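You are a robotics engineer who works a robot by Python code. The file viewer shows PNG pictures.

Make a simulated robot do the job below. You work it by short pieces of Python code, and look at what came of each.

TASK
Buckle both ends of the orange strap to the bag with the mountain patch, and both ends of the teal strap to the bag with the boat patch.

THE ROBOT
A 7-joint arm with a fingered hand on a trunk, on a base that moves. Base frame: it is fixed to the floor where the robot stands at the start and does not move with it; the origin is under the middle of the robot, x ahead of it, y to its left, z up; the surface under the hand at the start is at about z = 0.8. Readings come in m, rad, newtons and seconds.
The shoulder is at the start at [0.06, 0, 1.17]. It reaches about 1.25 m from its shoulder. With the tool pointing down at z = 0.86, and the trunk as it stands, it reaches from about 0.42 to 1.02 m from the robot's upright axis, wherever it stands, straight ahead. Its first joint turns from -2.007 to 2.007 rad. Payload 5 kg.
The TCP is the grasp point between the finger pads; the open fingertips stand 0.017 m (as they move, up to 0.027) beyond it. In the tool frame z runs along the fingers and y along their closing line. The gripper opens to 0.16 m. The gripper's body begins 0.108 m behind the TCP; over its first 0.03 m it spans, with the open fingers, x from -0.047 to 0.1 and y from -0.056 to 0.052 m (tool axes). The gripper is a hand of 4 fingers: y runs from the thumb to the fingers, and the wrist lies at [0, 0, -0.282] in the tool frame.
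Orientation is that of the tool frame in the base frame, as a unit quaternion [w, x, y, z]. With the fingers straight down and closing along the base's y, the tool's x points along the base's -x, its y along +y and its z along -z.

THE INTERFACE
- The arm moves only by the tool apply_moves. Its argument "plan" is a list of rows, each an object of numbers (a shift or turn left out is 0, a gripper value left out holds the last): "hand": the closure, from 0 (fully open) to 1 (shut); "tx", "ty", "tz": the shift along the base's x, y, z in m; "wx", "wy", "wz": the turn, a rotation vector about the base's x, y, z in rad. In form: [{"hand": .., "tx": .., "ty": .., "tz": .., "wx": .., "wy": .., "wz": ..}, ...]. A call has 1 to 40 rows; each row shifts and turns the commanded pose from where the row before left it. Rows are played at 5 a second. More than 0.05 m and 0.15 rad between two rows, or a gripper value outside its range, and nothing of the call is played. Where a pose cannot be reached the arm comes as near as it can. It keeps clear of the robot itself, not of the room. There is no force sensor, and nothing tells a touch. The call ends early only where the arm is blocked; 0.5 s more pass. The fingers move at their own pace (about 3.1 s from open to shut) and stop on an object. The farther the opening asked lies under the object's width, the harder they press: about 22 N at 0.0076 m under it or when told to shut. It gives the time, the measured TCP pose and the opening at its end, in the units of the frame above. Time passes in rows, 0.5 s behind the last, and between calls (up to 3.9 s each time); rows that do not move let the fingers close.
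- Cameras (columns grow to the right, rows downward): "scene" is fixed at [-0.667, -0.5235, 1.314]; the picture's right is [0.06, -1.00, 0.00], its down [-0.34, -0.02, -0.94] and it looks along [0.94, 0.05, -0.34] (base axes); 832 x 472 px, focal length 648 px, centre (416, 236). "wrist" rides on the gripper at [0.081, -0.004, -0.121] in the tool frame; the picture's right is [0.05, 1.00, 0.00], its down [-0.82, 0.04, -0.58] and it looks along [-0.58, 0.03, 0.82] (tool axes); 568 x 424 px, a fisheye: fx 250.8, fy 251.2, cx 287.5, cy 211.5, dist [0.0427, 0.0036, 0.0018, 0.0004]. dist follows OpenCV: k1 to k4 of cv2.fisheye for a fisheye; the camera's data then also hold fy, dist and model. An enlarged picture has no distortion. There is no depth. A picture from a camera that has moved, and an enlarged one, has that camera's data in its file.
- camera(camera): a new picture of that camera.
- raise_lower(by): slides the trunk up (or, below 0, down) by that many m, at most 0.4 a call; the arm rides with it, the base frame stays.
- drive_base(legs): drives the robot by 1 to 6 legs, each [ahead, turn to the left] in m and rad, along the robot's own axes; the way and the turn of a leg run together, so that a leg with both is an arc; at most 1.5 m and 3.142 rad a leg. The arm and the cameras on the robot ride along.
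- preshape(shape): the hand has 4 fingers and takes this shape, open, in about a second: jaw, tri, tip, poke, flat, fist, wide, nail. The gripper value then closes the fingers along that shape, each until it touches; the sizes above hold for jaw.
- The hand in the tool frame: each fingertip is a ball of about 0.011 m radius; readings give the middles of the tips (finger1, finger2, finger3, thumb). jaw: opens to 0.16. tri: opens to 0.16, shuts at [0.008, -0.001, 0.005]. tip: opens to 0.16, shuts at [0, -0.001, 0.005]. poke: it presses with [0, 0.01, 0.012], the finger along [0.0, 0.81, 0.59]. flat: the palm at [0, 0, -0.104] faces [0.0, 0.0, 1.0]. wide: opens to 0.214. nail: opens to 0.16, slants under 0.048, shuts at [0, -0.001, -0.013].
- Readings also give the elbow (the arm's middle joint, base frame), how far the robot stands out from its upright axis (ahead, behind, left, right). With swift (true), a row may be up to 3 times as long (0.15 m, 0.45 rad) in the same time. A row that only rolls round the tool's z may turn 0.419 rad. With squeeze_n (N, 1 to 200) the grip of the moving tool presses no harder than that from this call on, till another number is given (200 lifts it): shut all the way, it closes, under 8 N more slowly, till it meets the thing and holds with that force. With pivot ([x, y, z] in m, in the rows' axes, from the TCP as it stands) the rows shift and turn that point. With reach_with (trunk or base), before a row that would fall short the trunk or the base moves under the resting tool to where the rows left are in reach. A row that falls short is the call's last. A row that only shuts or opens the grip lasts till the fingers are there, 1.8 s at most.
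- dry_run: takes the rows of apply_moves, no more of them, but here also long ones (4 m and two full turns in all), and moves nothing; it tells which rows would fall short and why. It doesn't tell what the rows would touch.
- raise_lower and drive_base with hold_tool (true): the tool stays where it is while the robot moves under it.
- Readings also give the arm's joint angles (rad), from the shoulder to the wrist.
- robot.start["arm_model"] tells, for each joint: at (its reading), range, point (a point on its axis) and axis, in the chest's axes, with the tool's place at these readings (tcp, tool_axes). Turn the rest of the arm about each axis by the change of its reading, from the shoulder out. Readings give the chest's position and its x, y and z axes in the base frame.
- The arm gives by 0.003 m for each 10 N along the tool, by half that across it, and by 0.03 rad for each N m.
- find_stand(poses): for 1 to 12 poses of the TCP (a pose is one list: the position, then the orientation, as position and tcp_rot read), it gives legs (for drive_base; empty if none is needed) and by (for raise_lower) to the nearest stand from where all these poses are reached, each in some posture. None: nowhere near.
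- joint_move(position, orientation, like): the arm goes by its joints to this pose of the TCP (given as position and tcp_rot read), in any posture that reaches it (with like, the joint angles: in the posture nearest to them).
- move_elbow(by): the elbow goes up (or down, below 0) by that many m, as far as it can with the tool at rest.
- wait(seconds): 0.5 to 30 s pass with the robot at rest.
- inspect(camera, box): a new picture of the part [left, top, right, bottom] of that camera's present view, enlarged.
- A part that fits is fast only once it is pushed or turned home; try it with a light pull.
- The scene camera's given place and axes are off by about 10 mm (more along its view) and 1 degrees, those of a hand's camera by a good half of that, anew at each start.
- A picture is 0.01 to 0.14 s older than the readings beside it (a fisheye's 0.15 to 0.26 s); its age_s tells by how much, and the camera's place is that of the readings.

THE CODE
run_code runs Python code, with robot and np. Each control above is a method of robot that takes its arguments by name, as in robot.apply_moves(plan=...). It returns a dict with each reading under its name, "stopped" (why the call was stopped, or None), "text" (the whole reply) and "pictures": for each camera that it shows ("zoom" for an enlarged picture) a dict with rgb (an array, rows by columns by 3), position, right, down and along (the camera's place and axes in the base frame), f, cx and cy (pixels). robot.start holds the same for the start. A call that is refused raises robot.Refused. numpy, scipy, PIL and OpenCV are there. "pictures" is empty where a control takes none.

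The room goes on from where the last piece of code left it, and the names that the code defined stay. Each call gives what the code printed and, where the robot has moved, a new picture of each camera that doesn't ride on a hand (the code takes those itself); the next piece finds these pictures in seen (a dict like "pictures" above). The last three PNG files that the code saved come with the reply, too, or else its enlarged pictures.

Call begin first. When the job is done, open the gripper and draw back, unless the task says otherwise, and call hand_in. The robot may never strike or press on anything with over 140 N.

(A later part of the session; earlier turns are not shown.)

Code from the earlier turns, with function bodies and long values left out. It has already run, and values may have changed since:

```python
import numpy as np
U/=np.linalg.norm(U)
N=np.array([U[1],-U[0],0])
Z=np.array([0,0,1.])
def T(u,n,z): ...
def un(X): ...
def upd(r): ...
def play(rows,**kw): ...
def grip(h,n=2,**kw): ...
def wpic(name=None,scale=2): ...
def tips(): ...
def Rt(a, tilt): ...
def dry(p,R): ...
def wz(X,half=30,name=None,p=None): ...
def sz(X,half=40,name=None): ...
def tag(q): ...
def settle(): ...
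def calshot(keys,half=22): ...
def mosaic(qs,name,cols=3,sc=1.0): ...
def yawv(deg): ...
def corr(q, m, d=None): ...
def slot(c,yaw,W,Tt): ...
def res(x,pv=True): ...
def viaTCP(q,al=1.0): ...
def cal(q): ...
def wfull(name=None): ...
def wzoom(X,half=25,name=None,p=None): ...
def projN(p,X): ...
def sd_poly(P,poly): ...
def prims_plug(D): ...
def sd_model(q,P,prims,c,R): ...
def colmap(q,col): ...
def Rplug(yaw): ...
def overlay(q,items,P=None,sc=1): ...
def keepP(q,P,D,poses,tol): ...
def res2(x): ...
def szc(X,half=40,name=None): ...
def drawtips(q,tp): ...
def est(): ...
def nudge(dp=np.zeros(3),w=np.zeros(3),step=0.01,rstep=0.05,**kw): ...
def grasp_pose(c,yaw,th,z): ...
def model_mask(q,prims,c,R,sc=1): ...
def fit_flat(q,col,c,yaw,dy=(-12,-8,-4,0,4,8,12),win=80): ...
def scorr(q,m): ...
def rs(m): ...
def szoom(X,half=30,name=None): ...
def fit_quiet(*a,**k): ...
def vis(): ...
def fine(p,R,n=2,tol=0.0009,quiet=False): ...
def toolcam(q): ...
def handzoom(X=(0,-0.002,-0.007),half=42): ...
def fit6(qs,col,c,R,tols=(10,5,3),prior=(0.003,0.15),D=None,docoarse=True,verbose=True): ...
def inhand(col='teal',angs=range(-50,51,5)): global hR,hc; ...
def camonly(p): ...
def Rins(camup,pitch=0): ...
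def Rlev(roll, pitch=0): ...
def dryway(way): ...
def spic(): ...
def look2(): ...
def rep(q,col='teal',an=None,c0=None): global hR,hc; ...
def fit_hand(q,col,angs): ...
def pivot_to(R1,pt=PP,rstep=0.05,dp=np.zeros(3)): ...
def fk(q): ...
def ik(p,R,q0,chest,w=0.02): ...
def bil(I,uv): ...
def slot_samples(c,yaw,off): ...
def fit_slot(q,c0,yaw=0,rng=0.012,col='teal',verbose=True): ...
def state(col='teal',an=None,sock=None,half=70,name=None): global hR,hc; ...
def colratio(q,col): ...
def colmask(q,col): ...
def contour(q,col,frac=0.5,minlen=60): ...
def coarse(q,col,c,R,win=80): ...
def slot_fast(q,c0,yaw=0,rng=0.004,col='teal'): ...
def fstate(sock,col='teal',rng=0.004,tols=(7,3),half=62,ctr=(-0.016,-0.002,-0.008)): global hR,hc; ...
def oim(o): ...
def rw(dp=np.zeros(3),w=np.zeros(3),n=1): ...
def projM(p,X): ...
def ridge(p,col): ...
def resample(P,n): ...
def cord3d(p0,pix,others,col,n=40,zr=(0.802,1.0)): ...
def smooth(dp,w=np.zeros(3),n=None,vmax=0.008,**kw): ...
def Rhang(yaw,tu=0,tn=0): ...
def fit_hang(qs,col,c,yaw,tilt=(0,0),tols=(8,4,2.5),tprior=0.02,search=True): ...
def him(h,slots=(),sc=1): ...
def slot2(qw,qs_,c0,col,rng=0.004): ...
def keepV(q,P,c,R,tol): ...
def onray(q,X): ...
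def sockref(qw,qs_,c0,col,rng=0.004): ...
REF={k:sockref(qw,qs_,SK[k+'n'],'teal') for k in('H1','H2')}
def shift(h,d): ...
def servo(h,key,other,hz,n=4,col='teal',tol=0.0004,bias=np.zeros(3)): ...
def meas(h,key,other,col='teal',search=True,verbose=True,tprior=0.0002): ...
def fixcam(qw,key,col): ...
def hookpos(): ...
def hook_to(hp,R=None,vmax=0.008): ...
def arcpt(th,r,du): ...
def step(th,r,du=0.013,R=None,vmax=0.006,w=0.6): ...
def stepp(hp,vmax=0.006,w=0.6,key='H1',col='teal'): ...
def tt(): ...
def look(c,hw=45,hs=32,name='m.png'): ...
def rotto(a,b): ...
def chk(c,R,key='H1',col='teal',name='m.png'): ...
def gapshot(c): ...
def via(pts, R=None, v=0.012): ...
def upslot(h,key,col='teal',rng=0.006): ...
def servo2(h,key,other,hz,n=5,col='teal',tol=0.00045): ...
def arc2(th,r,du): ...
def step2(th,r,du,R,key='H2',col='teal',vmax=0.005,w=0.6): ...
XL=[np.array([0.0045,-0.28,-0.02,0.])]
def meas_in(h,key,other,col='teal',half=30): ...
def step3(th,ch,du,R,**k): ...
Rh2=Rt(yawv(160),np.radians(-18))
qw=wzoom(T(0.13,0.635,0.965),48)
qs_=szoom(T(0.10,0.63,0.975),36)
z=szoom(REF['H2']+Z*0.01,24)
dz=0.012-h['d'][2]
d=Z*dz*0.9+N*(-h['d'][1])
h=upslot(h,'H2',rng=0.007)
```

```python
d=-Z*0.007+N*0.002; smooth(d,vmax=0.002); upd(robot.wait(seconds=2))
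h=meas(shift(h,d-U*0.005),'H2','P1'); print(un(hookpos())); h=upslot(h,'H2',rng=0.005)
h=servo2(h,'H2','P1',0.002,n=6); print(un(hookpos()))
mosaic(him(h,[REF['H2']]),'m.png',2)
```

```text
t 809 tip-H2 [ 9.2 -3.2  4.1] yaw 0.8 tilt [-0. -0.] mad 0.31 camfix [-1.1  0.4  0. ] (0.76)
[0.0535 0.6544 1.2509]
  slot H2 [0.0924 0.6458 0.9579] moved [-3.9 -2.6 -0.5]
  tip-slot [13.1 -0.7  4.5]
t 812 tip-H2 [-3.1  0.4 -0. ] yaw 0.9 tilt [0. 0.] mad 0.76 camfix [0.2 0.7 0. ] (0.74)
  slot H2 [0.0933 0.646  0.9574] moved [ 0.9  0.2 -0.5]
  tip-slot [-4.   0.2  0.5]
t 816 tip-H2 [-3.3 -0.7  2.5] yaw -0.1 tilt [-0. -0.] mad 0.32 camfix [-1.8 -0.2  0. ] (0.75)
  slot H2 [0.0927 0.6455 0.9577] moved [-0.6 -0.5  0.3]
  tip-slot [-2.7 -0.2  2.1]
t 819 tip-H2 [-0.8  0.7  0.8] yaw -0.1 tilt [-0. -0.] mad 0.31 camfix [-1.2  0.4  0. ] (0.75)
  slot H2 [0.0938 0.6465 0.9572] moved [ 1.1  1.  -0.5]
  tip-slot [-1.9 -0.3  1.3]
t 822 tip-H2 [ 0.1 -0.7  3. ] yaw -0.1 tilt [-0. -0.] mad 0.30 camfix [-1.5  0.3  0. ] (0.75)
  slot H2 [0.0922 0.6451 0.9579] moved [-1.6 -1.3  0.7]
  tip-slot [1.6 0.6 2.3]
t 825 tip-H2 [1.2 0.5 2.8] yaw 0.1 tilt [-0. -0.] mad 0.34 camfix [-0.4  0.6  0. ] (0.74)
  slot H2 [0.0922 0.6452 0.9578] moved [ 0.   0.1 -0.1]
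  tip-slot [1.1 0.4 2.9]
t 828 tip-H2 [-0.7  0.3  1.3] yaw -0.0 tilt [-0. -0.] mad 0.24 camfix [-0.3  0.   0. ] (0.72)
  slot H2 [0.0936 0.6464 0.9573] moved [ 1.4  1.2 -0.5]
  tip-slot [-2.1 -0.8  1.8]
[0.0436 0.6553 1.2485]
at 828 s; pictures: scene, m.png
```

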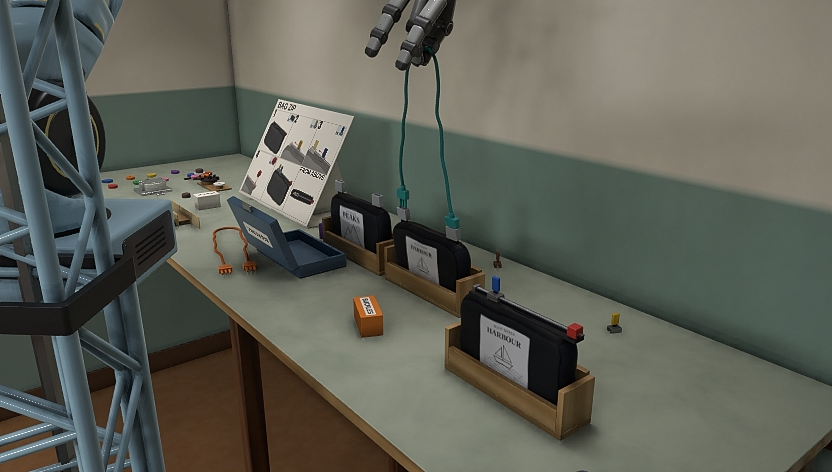

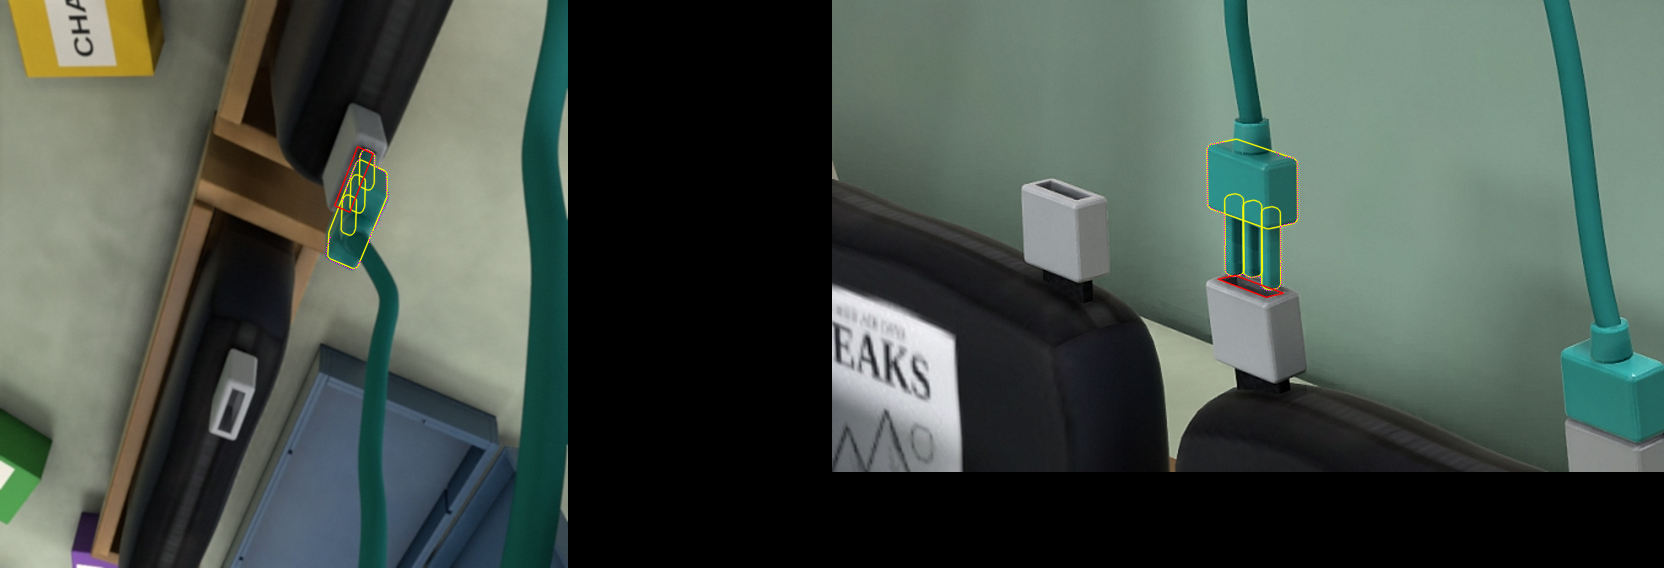

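```python
REF['H2']=T(0.0923,0.6454,0.9579)
h=servo(h,'H2','P1',0.002,n=4,tol=0.0005,bias=U*0.0004); print(un(hookpos()))
d=-Z*0.004; smooth(d,n=6); upd(robot.wait(seconds=1.0))
h=meas(shift(h,d),'H2','P1',search=False,tprior=0.02); ims=him(h,[REF['H2']]); print(un(hookpos()))
mosaic(ims,'m.png',2)
```

```text
t 831 tip-H2 [1.5 0.4 2.9] yaw 0.1 tilt [-0. -0.] mad 0.32 camfix [-0.4 -0.1  0. ] (0.74)
t 834 tip-H2 [-1.  -0.   0.1] yaw 0.3 tilt [ 0. -0.] mad 0.29 camfix [-1.3  0.2  0. ] (0.76)
t 837 tip-H2 [ 2.6 -0.6  3. ] yaw 0.4 tilt [-0. -0.] mad 0.27 camfix [-0.2 -0.3  0. ] (0.75)
t 840 tip-H2 [-0.1  0.2  1.8] yaw 0.4 tilt [-0. -0.] mad 0.28 camfix [-1.2  1.1  0. ] (0.76)
[0.045  0.6552 1.2501]
t 842 tip-H2 [ 0.2  0.7 -3.1] yaw -2.1 tilt [-1.2  3.2] mad 0.30 camfix [-0.3  1.7  0. ] (0.75)
[0.0447 0.6533 1.2454]
at 842 s; pictures: scene, m.png
```

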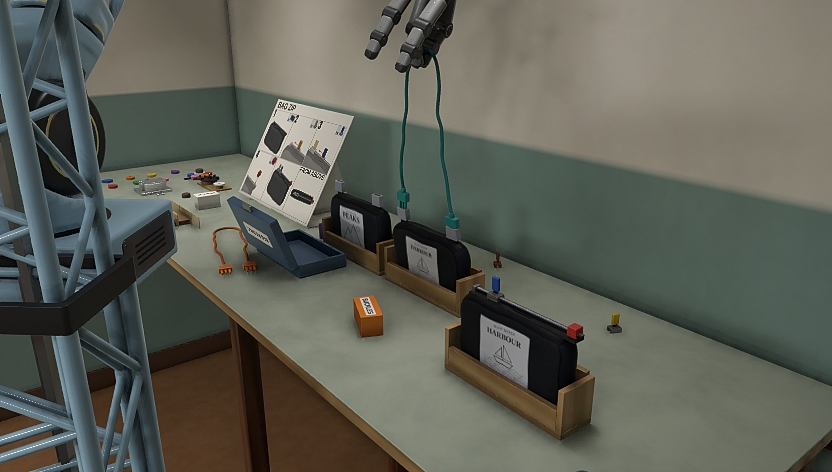

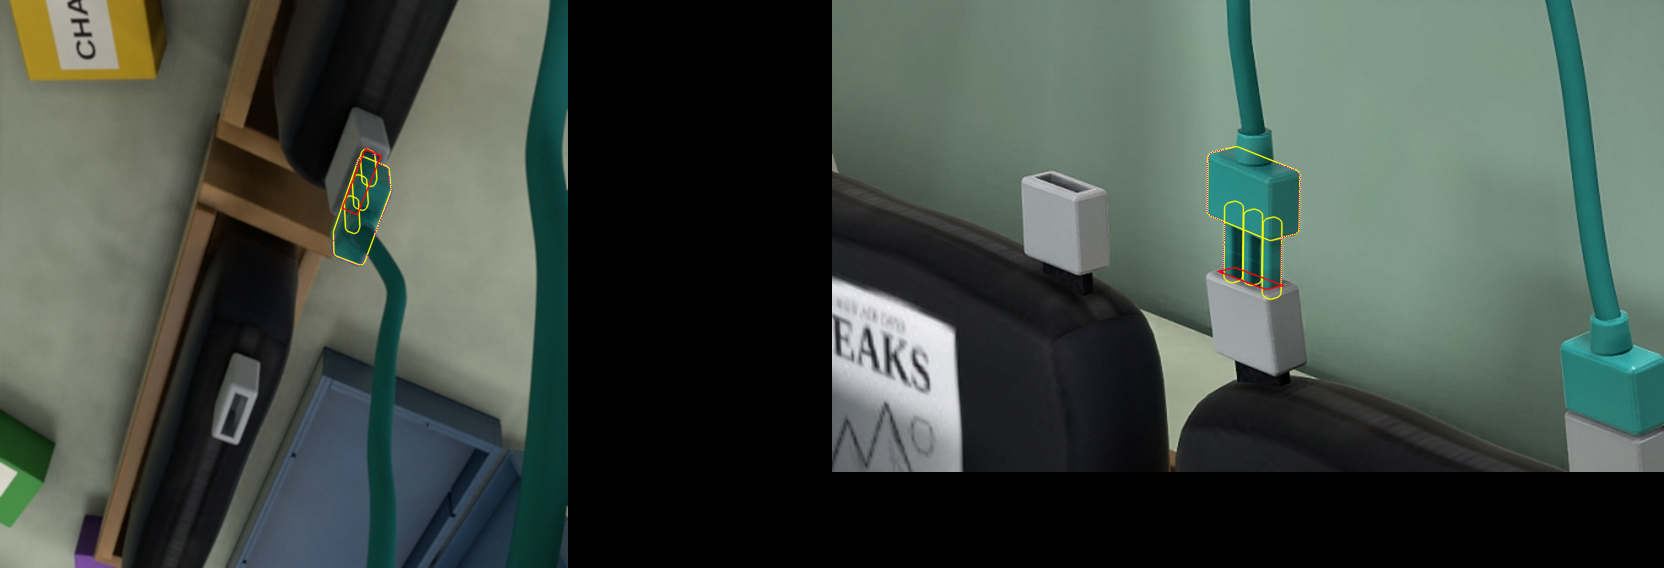

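```python
from scipy.optimize import brentq
JA=T(-0.052,0.642,0.9835); JB=T(0.093,0.636,0.996)
def ell(th,u,S):
    o=T(u,0.639,0.99); d=-N*np.sin(np.radians(th))+Z*np.cos(np.radians(th))
    f=lambda r: np.linalg.norm(o+d*r-JA)+np.linalg.norm(o+d*r-JB)-S
    return o+d*brentq(f,0.02,0.5)
def Ssum(): hp=hookpos(); return np.linalg.norm(hp-JA)+np.linalg.norm(hp-JB)
def step4(th,u,S,R,key='H2',col='teal',vmax=0.004,w=0.6):
    hook_to(ell(th,u,S),R,vmax=vmax); upd(robot.wait(seconds=w))
    m=meas_in(None,key,None,col); print('  th',th,'S %.4f'%Ssum(),'hook',un(hookpos())); return m
print(Ssum())
XL[0]=np.array([0.003,-0.03,0.02,0.])
ims=[]
for th,u,S_ in ((-1.5,0.043,0.530),(0,0.039,0.529),(2,0.035,0.528),(5,0.032,0.527)):
    m=step4(th,u,S_,Rh2,vmax=0.002); ims.append(m['im'])
    if abs(m['x'][2])>0.06 or m['x'][0]<0.003 or abs(m['x'][1])>0.32: break
mosaic(ims,'m.png',2)
```

```text
0.5340481453405388
t 845 depth 3.3 lean(+n) -0.8 lean(u) 1.0 dn 0.2 n=156
  th -1.5 S 0.5293 hook [0.0427 0.6456 1.2434]
t 847 depth 3.3 lean(+n) -0.8 lean(u) 0.9 dn 0.2 n=148
  th 0 S 0.5293 hook [0.0393 0.6394 1.2437]
t 850 depth 3.5 lean(+n) -1.7 lean(u) -10.0 dn -0.1 n=128
  th 2 S 0.5262 hook [0.036  0.6314 1.2422]
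at 850 s; pictures: scene, m.png
```

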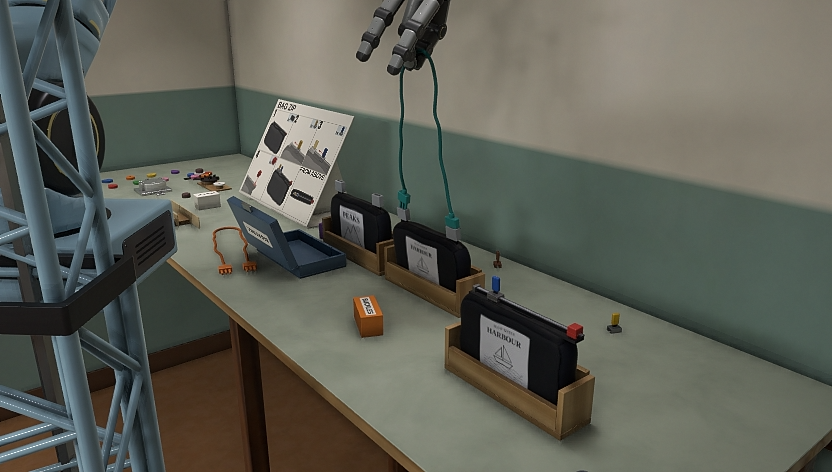

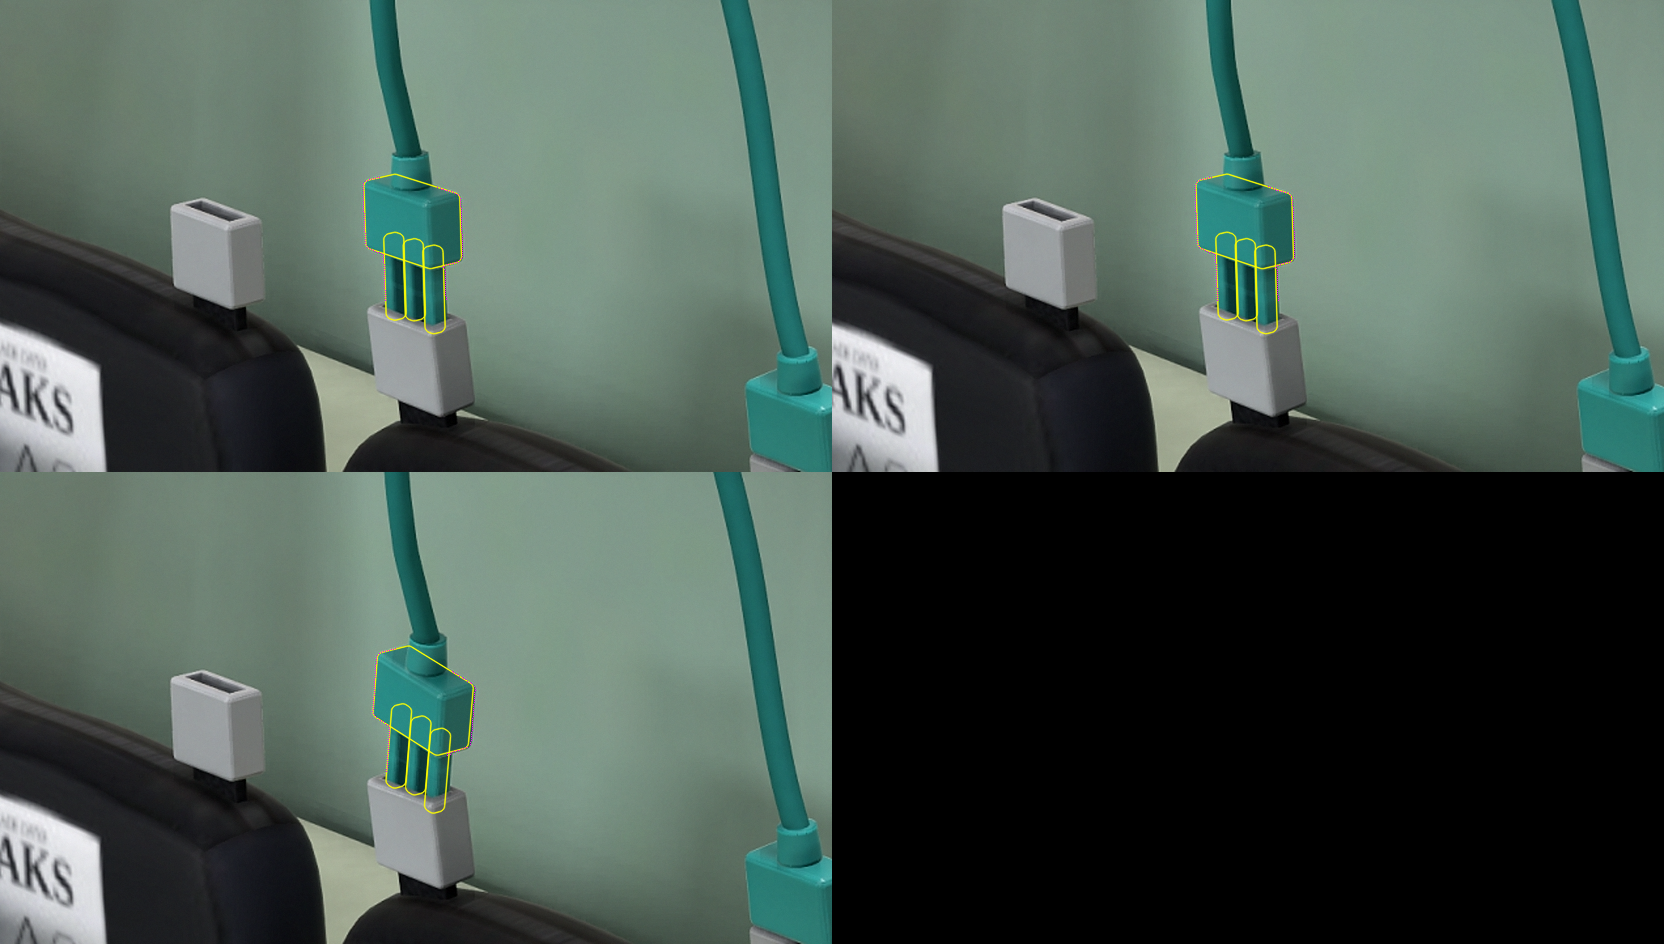

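```python
ims=[]
for th,u,S_ in ((2.5,0.042,0.529),(4,0.044,0.529)):
    m=step4(th,u,S_,Rh2,vmax=0.002); ims.append(m['im'])
    if abs(m['x'][2])>0.25 or m['x'][0]<0.0028 or abs(m['x'][1])>0.32: break
mosaic(ims,'m.png',2)
```

```text
t 852 depth 3.1 lean(+n) -11.9 lean(u) -2.4 dn -0.6 n=91
  th 2.5 S 0.5314 hook [0.0402 0.6275 1.2445]
t 854 depth 3.8 lean(+n) -15.0 lean(u) -7.0 dn 0.1 n=100
  th 4 S 0.5285 hook [0.0451 0.6215 1.2423]
at 854 s; pictures: scene, m.png
```

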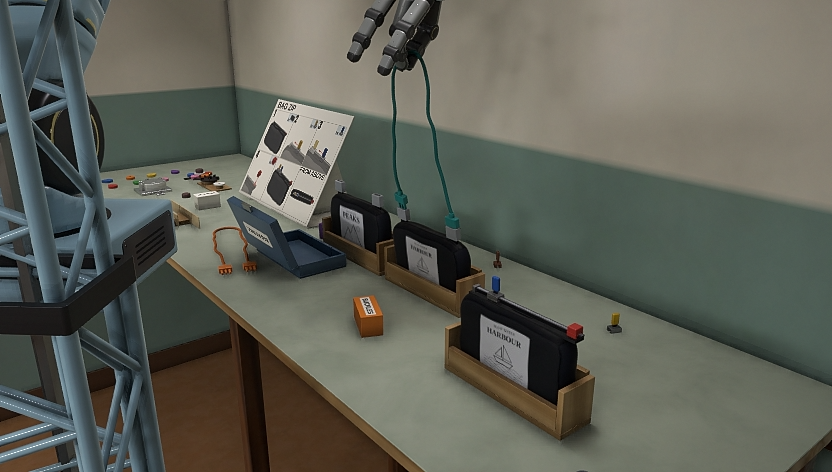

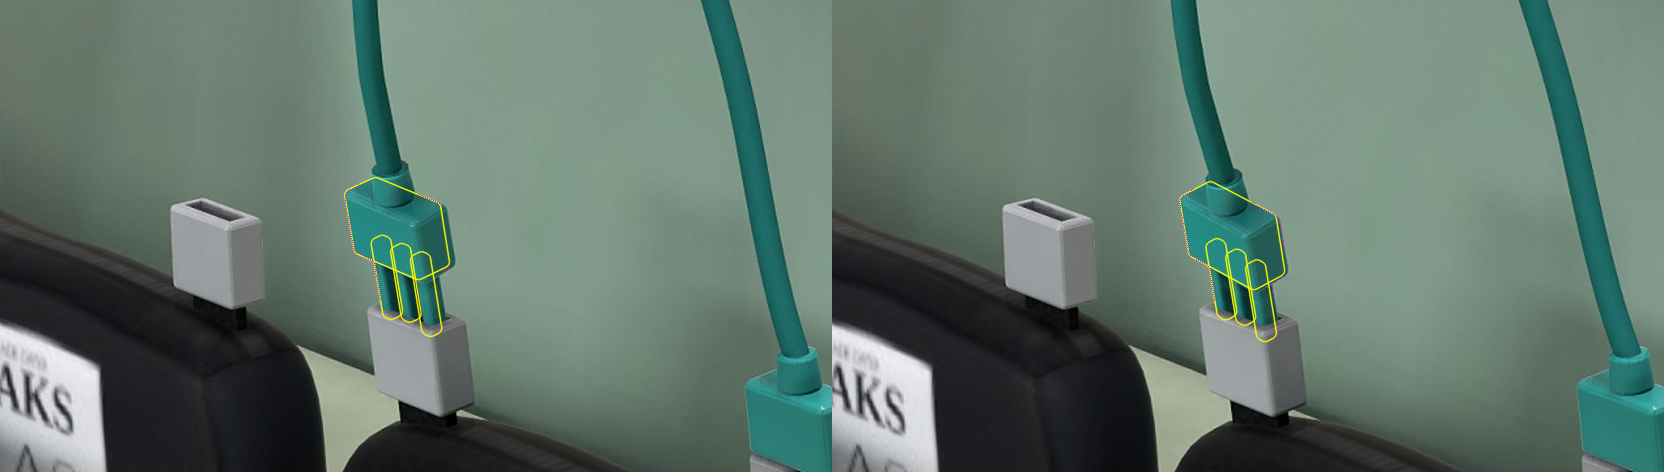

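```python
def meas2v(m,key='H2',other='P1',col='teal'):
    mid=REF[key]*0.6+REF[other]*0.4
    qw=wzoom(mid+Z*0.01,40); qs_=szoom(REF[key]+Z*0.02,26)
    qw,dd,s1=fixcam(qw,other,col)
    h2=fit_hang([qw,qs_],col,m['c'],0,tilt=(m['x'][1],m['x'][2]),search=False,tprior=0.3,tols=(10,6,4,2.5))
    print('2v tip',np.round(un(h2['tip']-REF[key])*1000,1),'yaw %.1f lean n %.1f u %.1f mad %.2f'%(h2['yaw'],np.degrees(h2['tilt'][0]),-np.degrees(h2['tilt'][1]),h2['mad']))
    return h2
h2=meas2v(m)
z=szoom(REF['H2']+Z*0.012,14)
mosaic(him(h2,[REF['H2']])+[np.clip(z['rgb']*1.4,0,255).astype(np.uint8)],'m.png',2)
```

```text
2v tip [ 0.1  0.7 -3.2] yaw -3.1 lean n -17.2 u -9.6 mad 0.37
at 854 s; pictures: m.png
```

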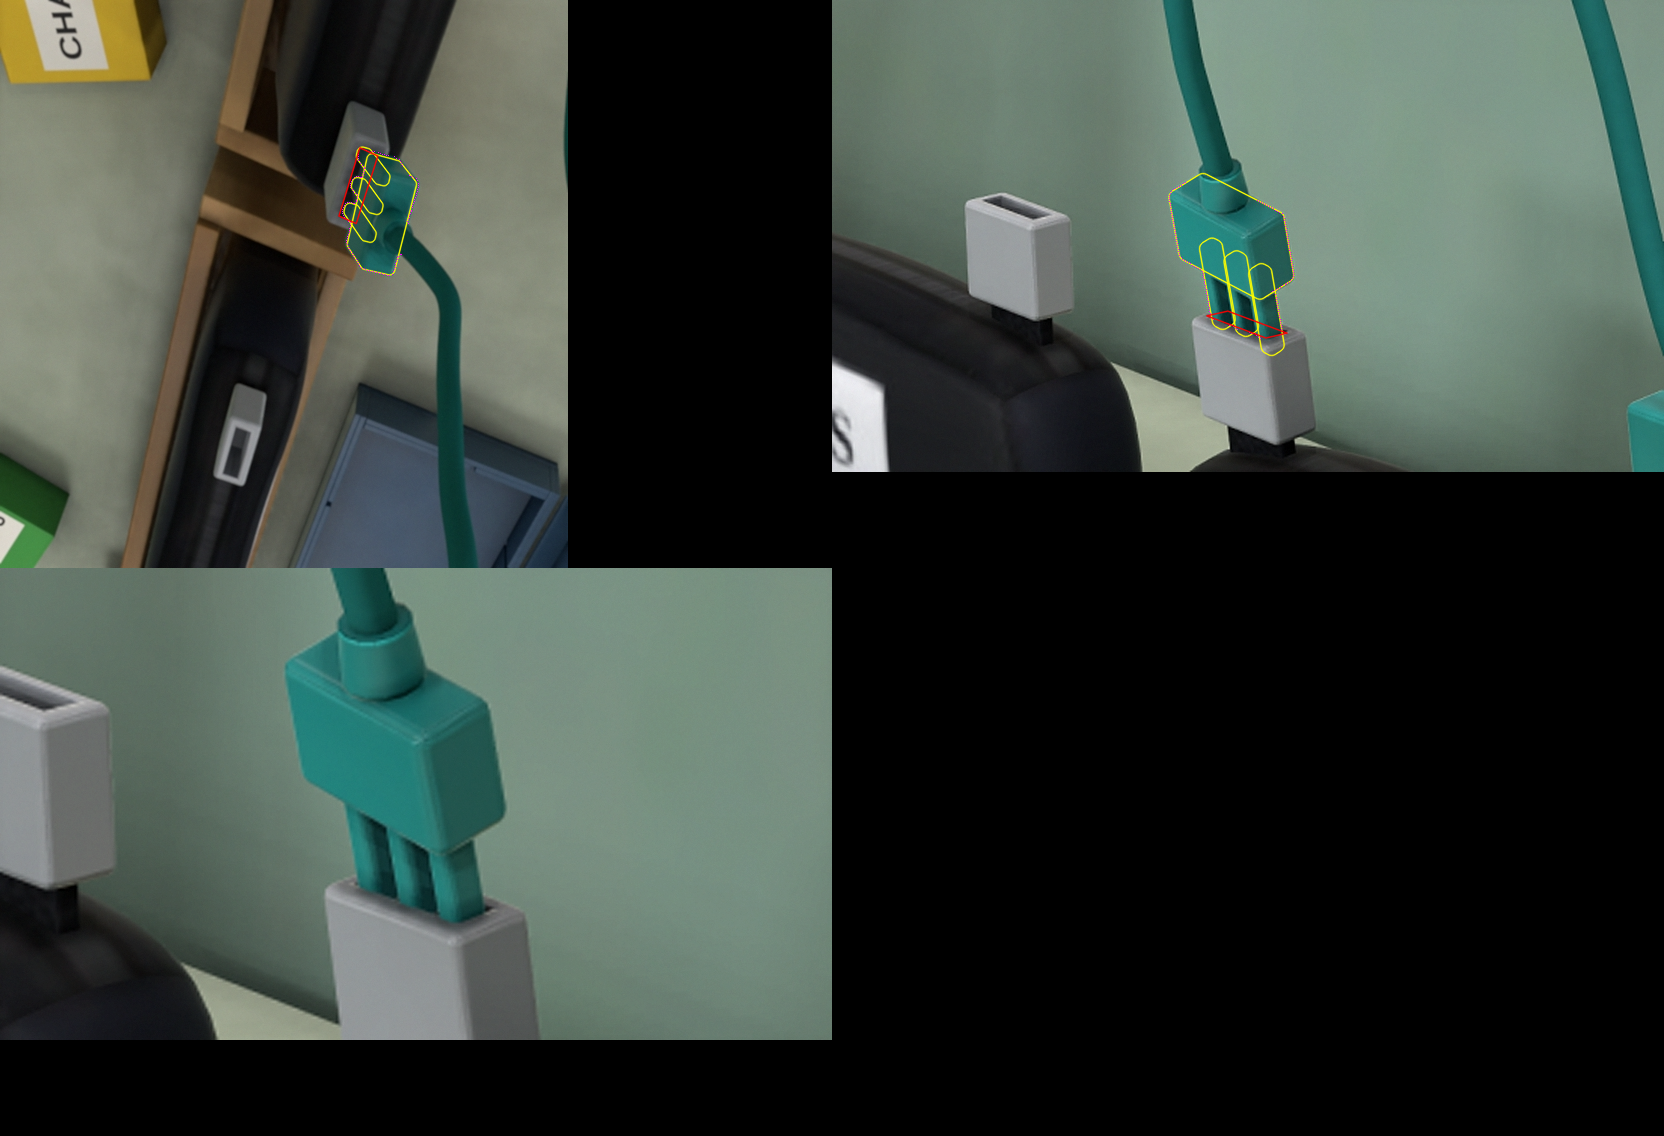

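```python
ims=[]
XL[0]=np.array([0.0035,-0.29,0.16,0.])
for th,u,S_ in ((2,0.050,0.528),(0,0.052,0.528),(-1,0.054,0.528)):
    m=step4(th,u,S_,Rh2,vmax=0.002); h2=meas2v(m); ims.append(him(h2)[1])
    if abs(h2['tilt'][1])<0.06: break
mosaic(ims,'m.png',2)
```

```text
t 857 depth 3.9 lean(+n) -15.2 lean(u) -7.3 dn 0.1 n=108
  th 2 S 0.5287 hook [0.0501 0.6317 1.2424]
2v tip [ 0.2  0.7 -3.3] yaw -3.1 lean n -17.4 u -9.5 mad 0.39
t 860 depth 3.9 lean(+n) -15.5 lean(u) -7.3 dn 0.1 n=103
  th 0 S 0.5265 hook [0.0508 0.6383 1.2413]
2v tip [ 0.7  1.1 -3.5] yaw -3.2 lean n -17.7 u -9.5 mad 0.38
t 862 depth 3.9 lean(+n) -15.5 lean(u) -7.3 dn 0.1 n=106
  th -1 S 0.5283 hook [0.0554 0.6435 1.2417]
2v tip [ 0.7  1.1 -3.5] yaw -3.4 lean n -17.8 u -9.8 mad 0.30
at 862 s; pictures: scene, m.png
```

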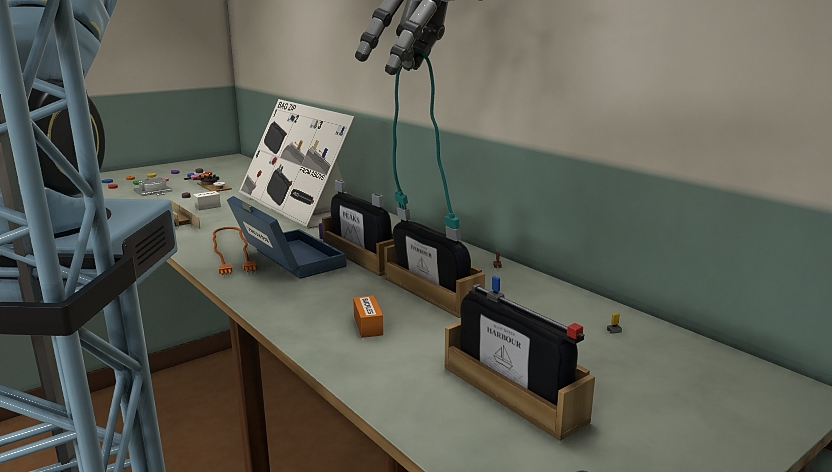

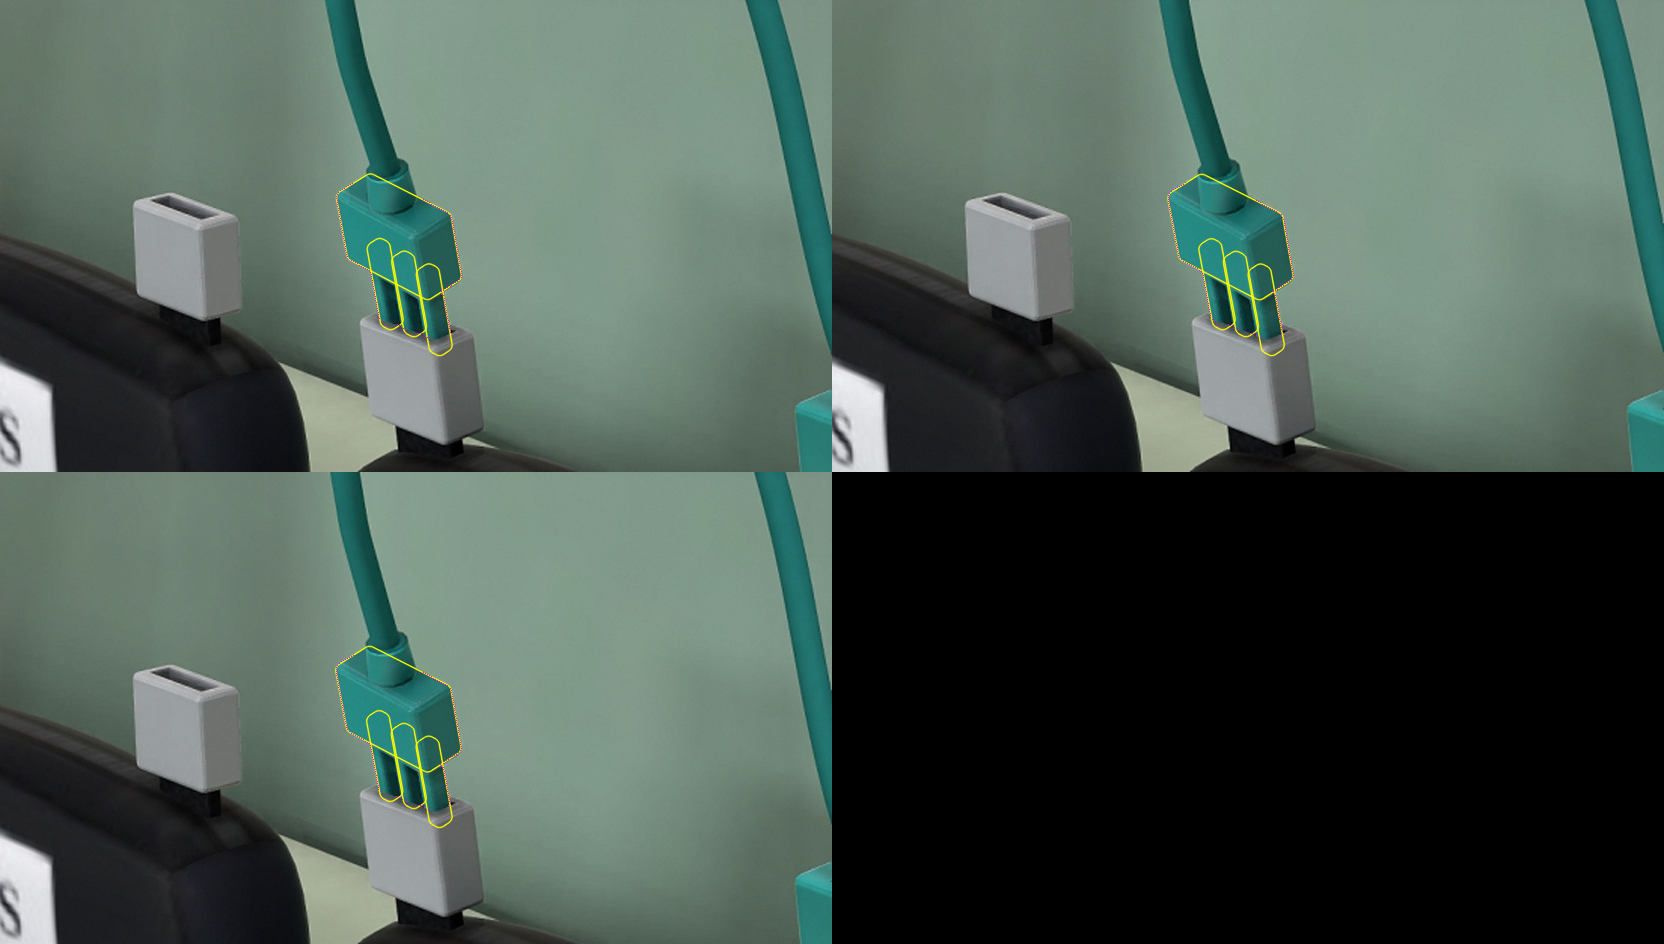

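```python
def run4(steps,key='H2',col='teal',du_max=0.05,lean_max=0.33,dmin=0.003):
    ims=[]; x0=XL[0].copy()
    for th,u,S_,yw,tl in steps:
        m=step4(th,u,S_,Rt(yawv(yw),np.radians(tl)),key,col,vmax=0.005); ims.append(m['im'])
        if abs(m['x'][2]-x0[2])>du_max or m['x'][0]<dmin or abs(m['x'][1])>lean_max: print('halt'); break
    mosaic(ims,'m.png',2); return m
m=run4([(5,0.051,0.527,160,-17),(12,0.050,0.526,161,-15),(19,0.049,0.525,163,-13),(26,0.048,0.5235,165,-11)])
```

```text
t 865 depth 3.9 lean(+n) -15.4 lean(u) -7.4 dn 0.1 n=104
  th 5 S 0.5292 hook [0.0512 0.6157 1.2416]
t 868 depth 3.9 lean(+n) -15.2 lean(u) -7.3 dn 0.1 n=103
  th 12 S 0.5244 hook [0.0497 0.587  1.2349]
t 870 depth 3.9 lean(+n) -15.0 lean(u) -7.3 dn 0.1 n=103
  th 19 S 0.5249 hook [0.0484 0.5586 1.2275]
t 874 depth 3.9 lean(+n) -14.8 lean(u) -7.3 dn 0.1 n=98
  th 26 S 0.5223 hook [0.048  0.5305 1.2146]
at 874 s; pictures: scene, m.png
```

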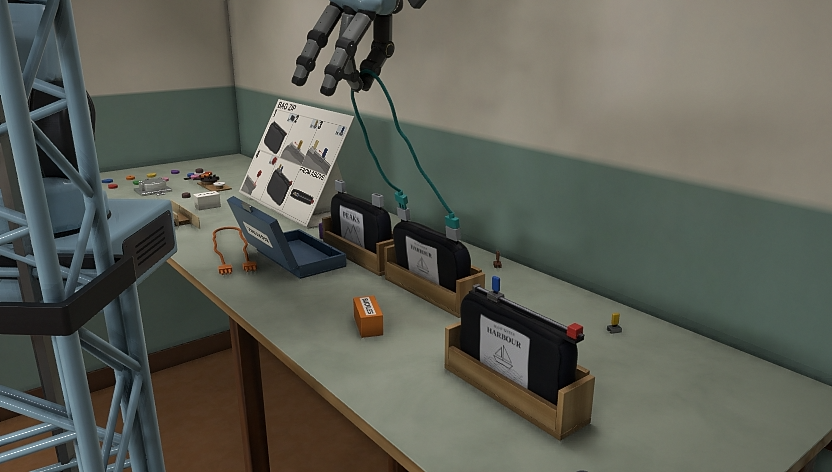

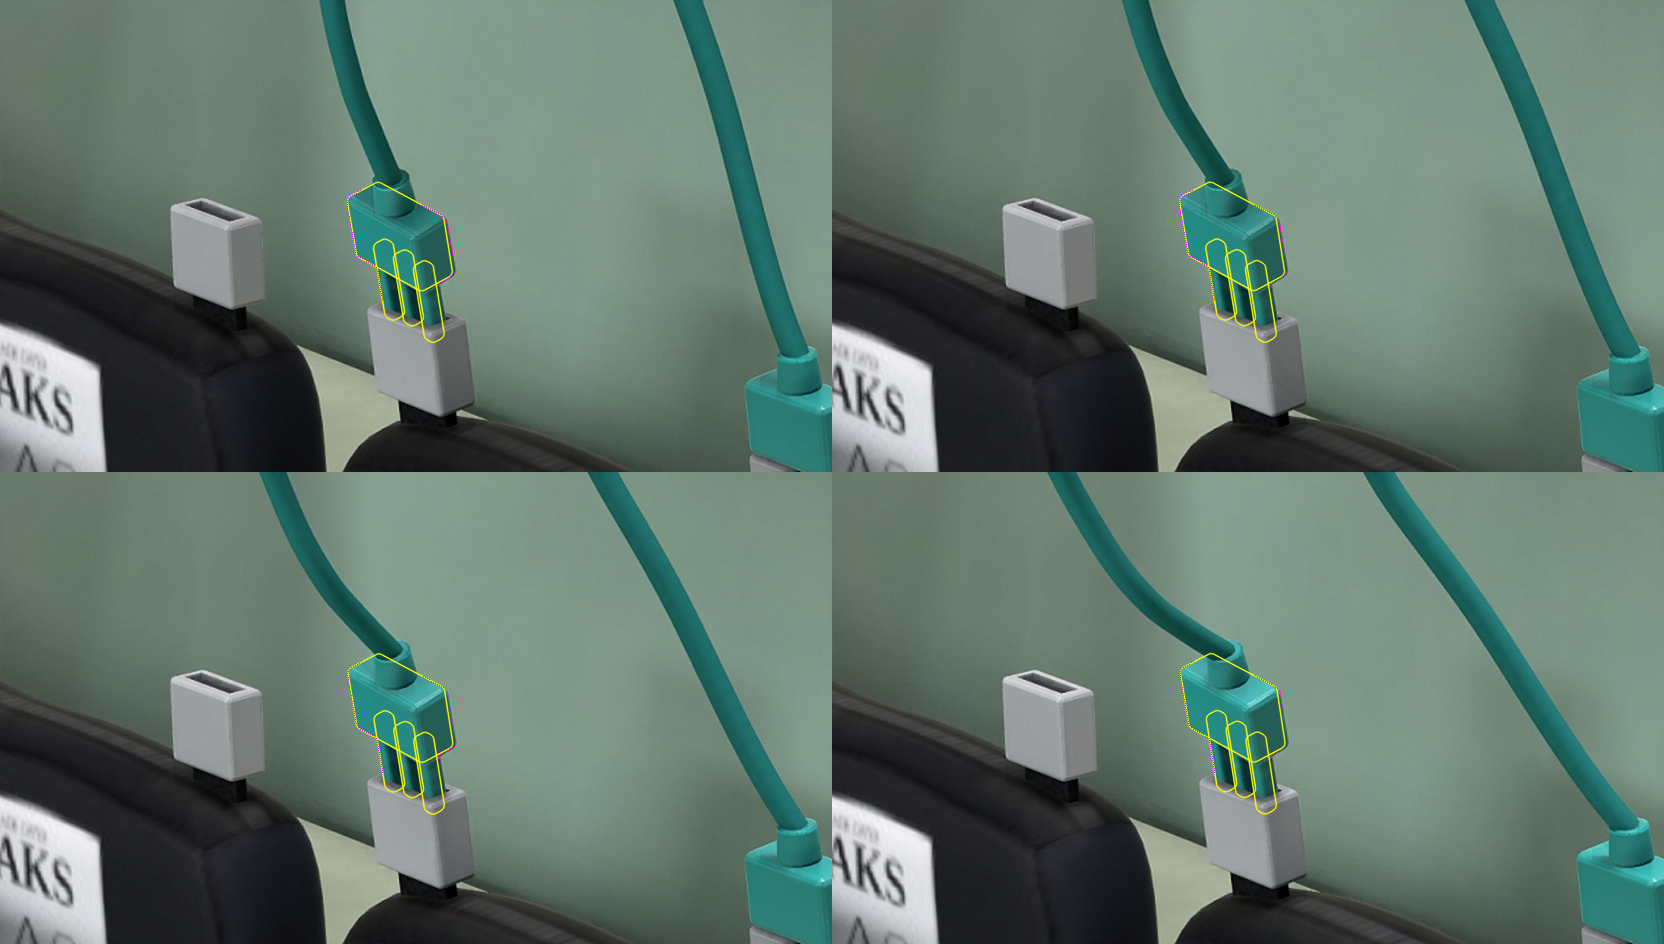

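```python
m=run4([(33,0.047,0.523,167,-9),(40,0.046,0.522,170,-8),(47,0.046,0.520,173,-7),(54,0.046,0.517,176,-6)],lean_max=0.30)
```

```text
t 877 depth 3.9 lean(+n) -14.9 lean(u) -7.3 dn 0.1 n=95
  th 33 S 0.5247 hook [0.0465 0.5023 1.2003]
t 880 depth 3.8 lean(+n) -14.9 lean(u) -7.3 dn 0.1 n=94
  th 40 S 0.5198 hook [0.0478 0.4783 1.1791]
t 882 depth 3.9 lean(+n) -15.8 lean(u) -7.1 dn 0.0 n=87
  th 47 S 0.5229 hook [0.0448 0.4556 1.1601]
t 885 depth 4.4 lean(+n) -12.9 lean(u) -8.2 dn -0.2 n=79
  th 54 S 0.5152 hook [0.0447 0.4402 1.1351]
at 885 s; pictures: scene, m.png
```

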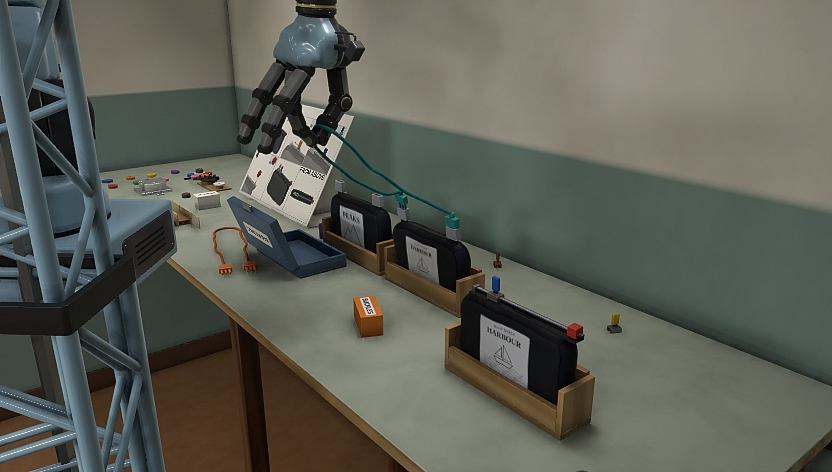

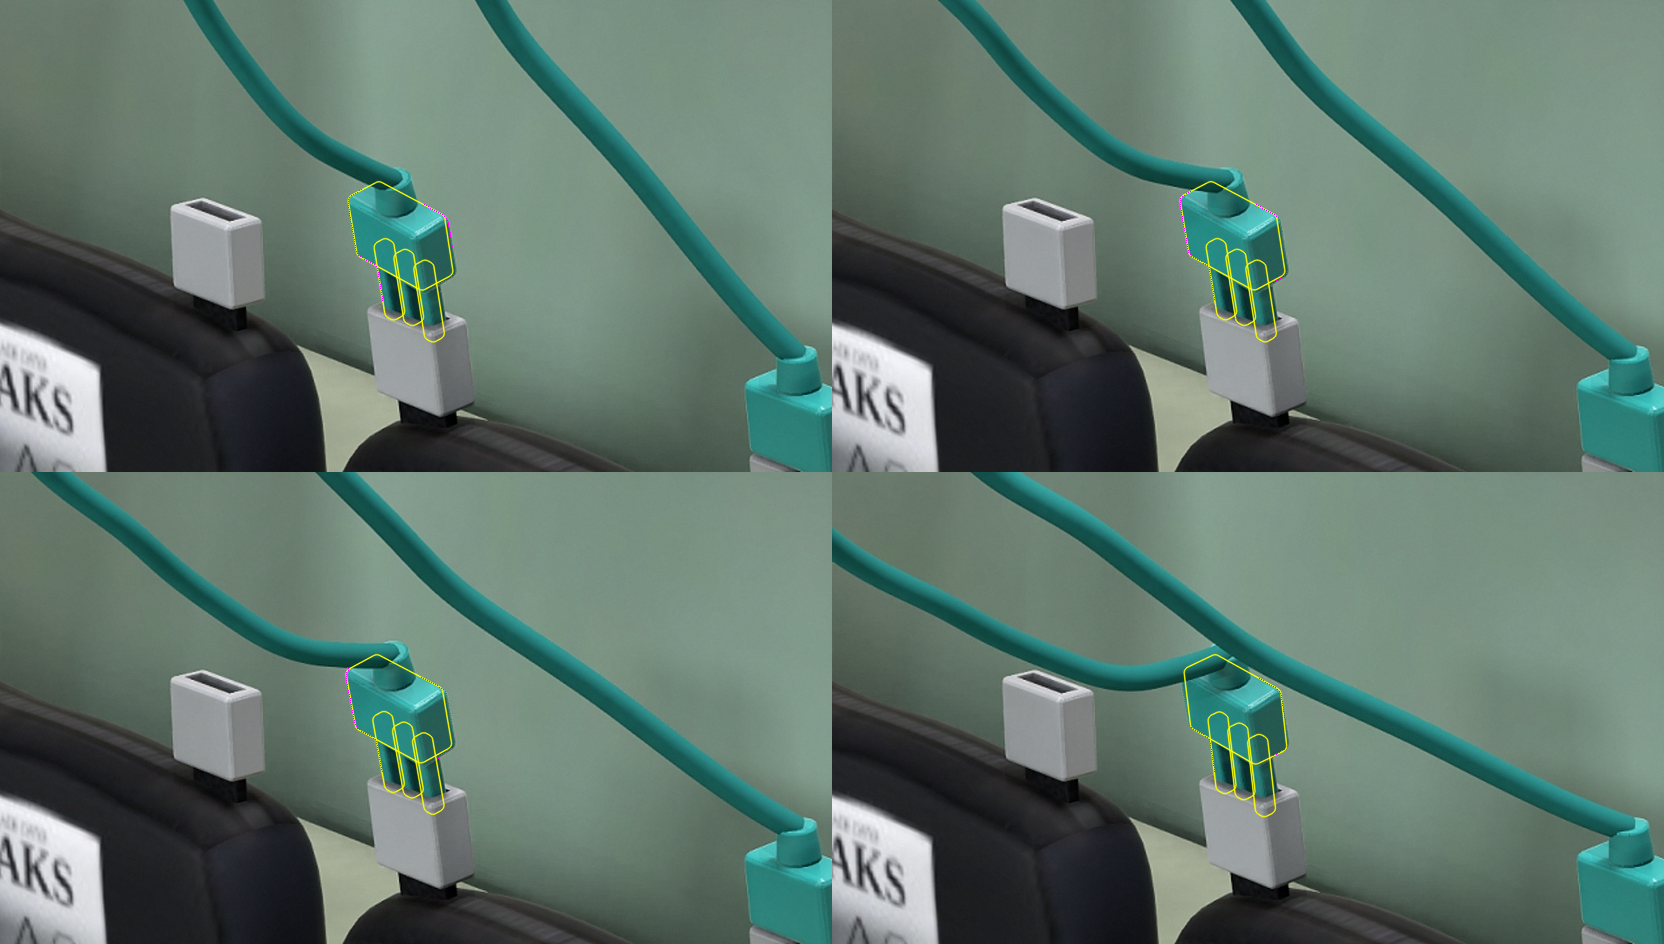

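```python
def run4(steps,key='H2',col='teal',du_max=0.06,lean_max=0.31,lean_min=0.17,dmin=0.003):
    ims=[]; x0=XL[0].copy()
    for th,u,S_,yw,tl in steps:
        m=step4(th,u,S_,Rt(yawv(yw),np.radians(tl)),key,col,vmax=0.005); ims.append(m['im'])
        if abs(m['x'][2]-x0[2])>du_max or m['x'][0]<dmin or -m['x'][1]>lean_max or -m['x'][1]<lean_min: print('halt'); break
    mosaic(ims,'m.png',2); return m
m=run4([(61,0.048,0.518,178,-5),(69,0.050,0.517,180,-5),(77,0.052,0.516,180,-5),(85,0.054,0.515,180,-5)])
q=wfull('w.png')
```

```text
t 888 depth 4.2 lean(+n) -14.3 lean(u) -8.4 dn -0.2 n=69
  th 61 S 0.5189 hook [0.0508 0.4222 1.1092]
t 892 depth 4.3 lean(+n) -12.1 lean(u) -9.7 dn -1.5 n=69
  th 69 S 0.5134 hook [0.0491 0.4108 1.0786]
t 895 depth 6.2 lean(+n) -21.5 lean(u) 6.8 dn 2.4 n=72
  th 77 S 0.5204 hook [0.0517 0.3973 1.0462]
halt
at 895 s; pictures: scene, m.png, w.png
```

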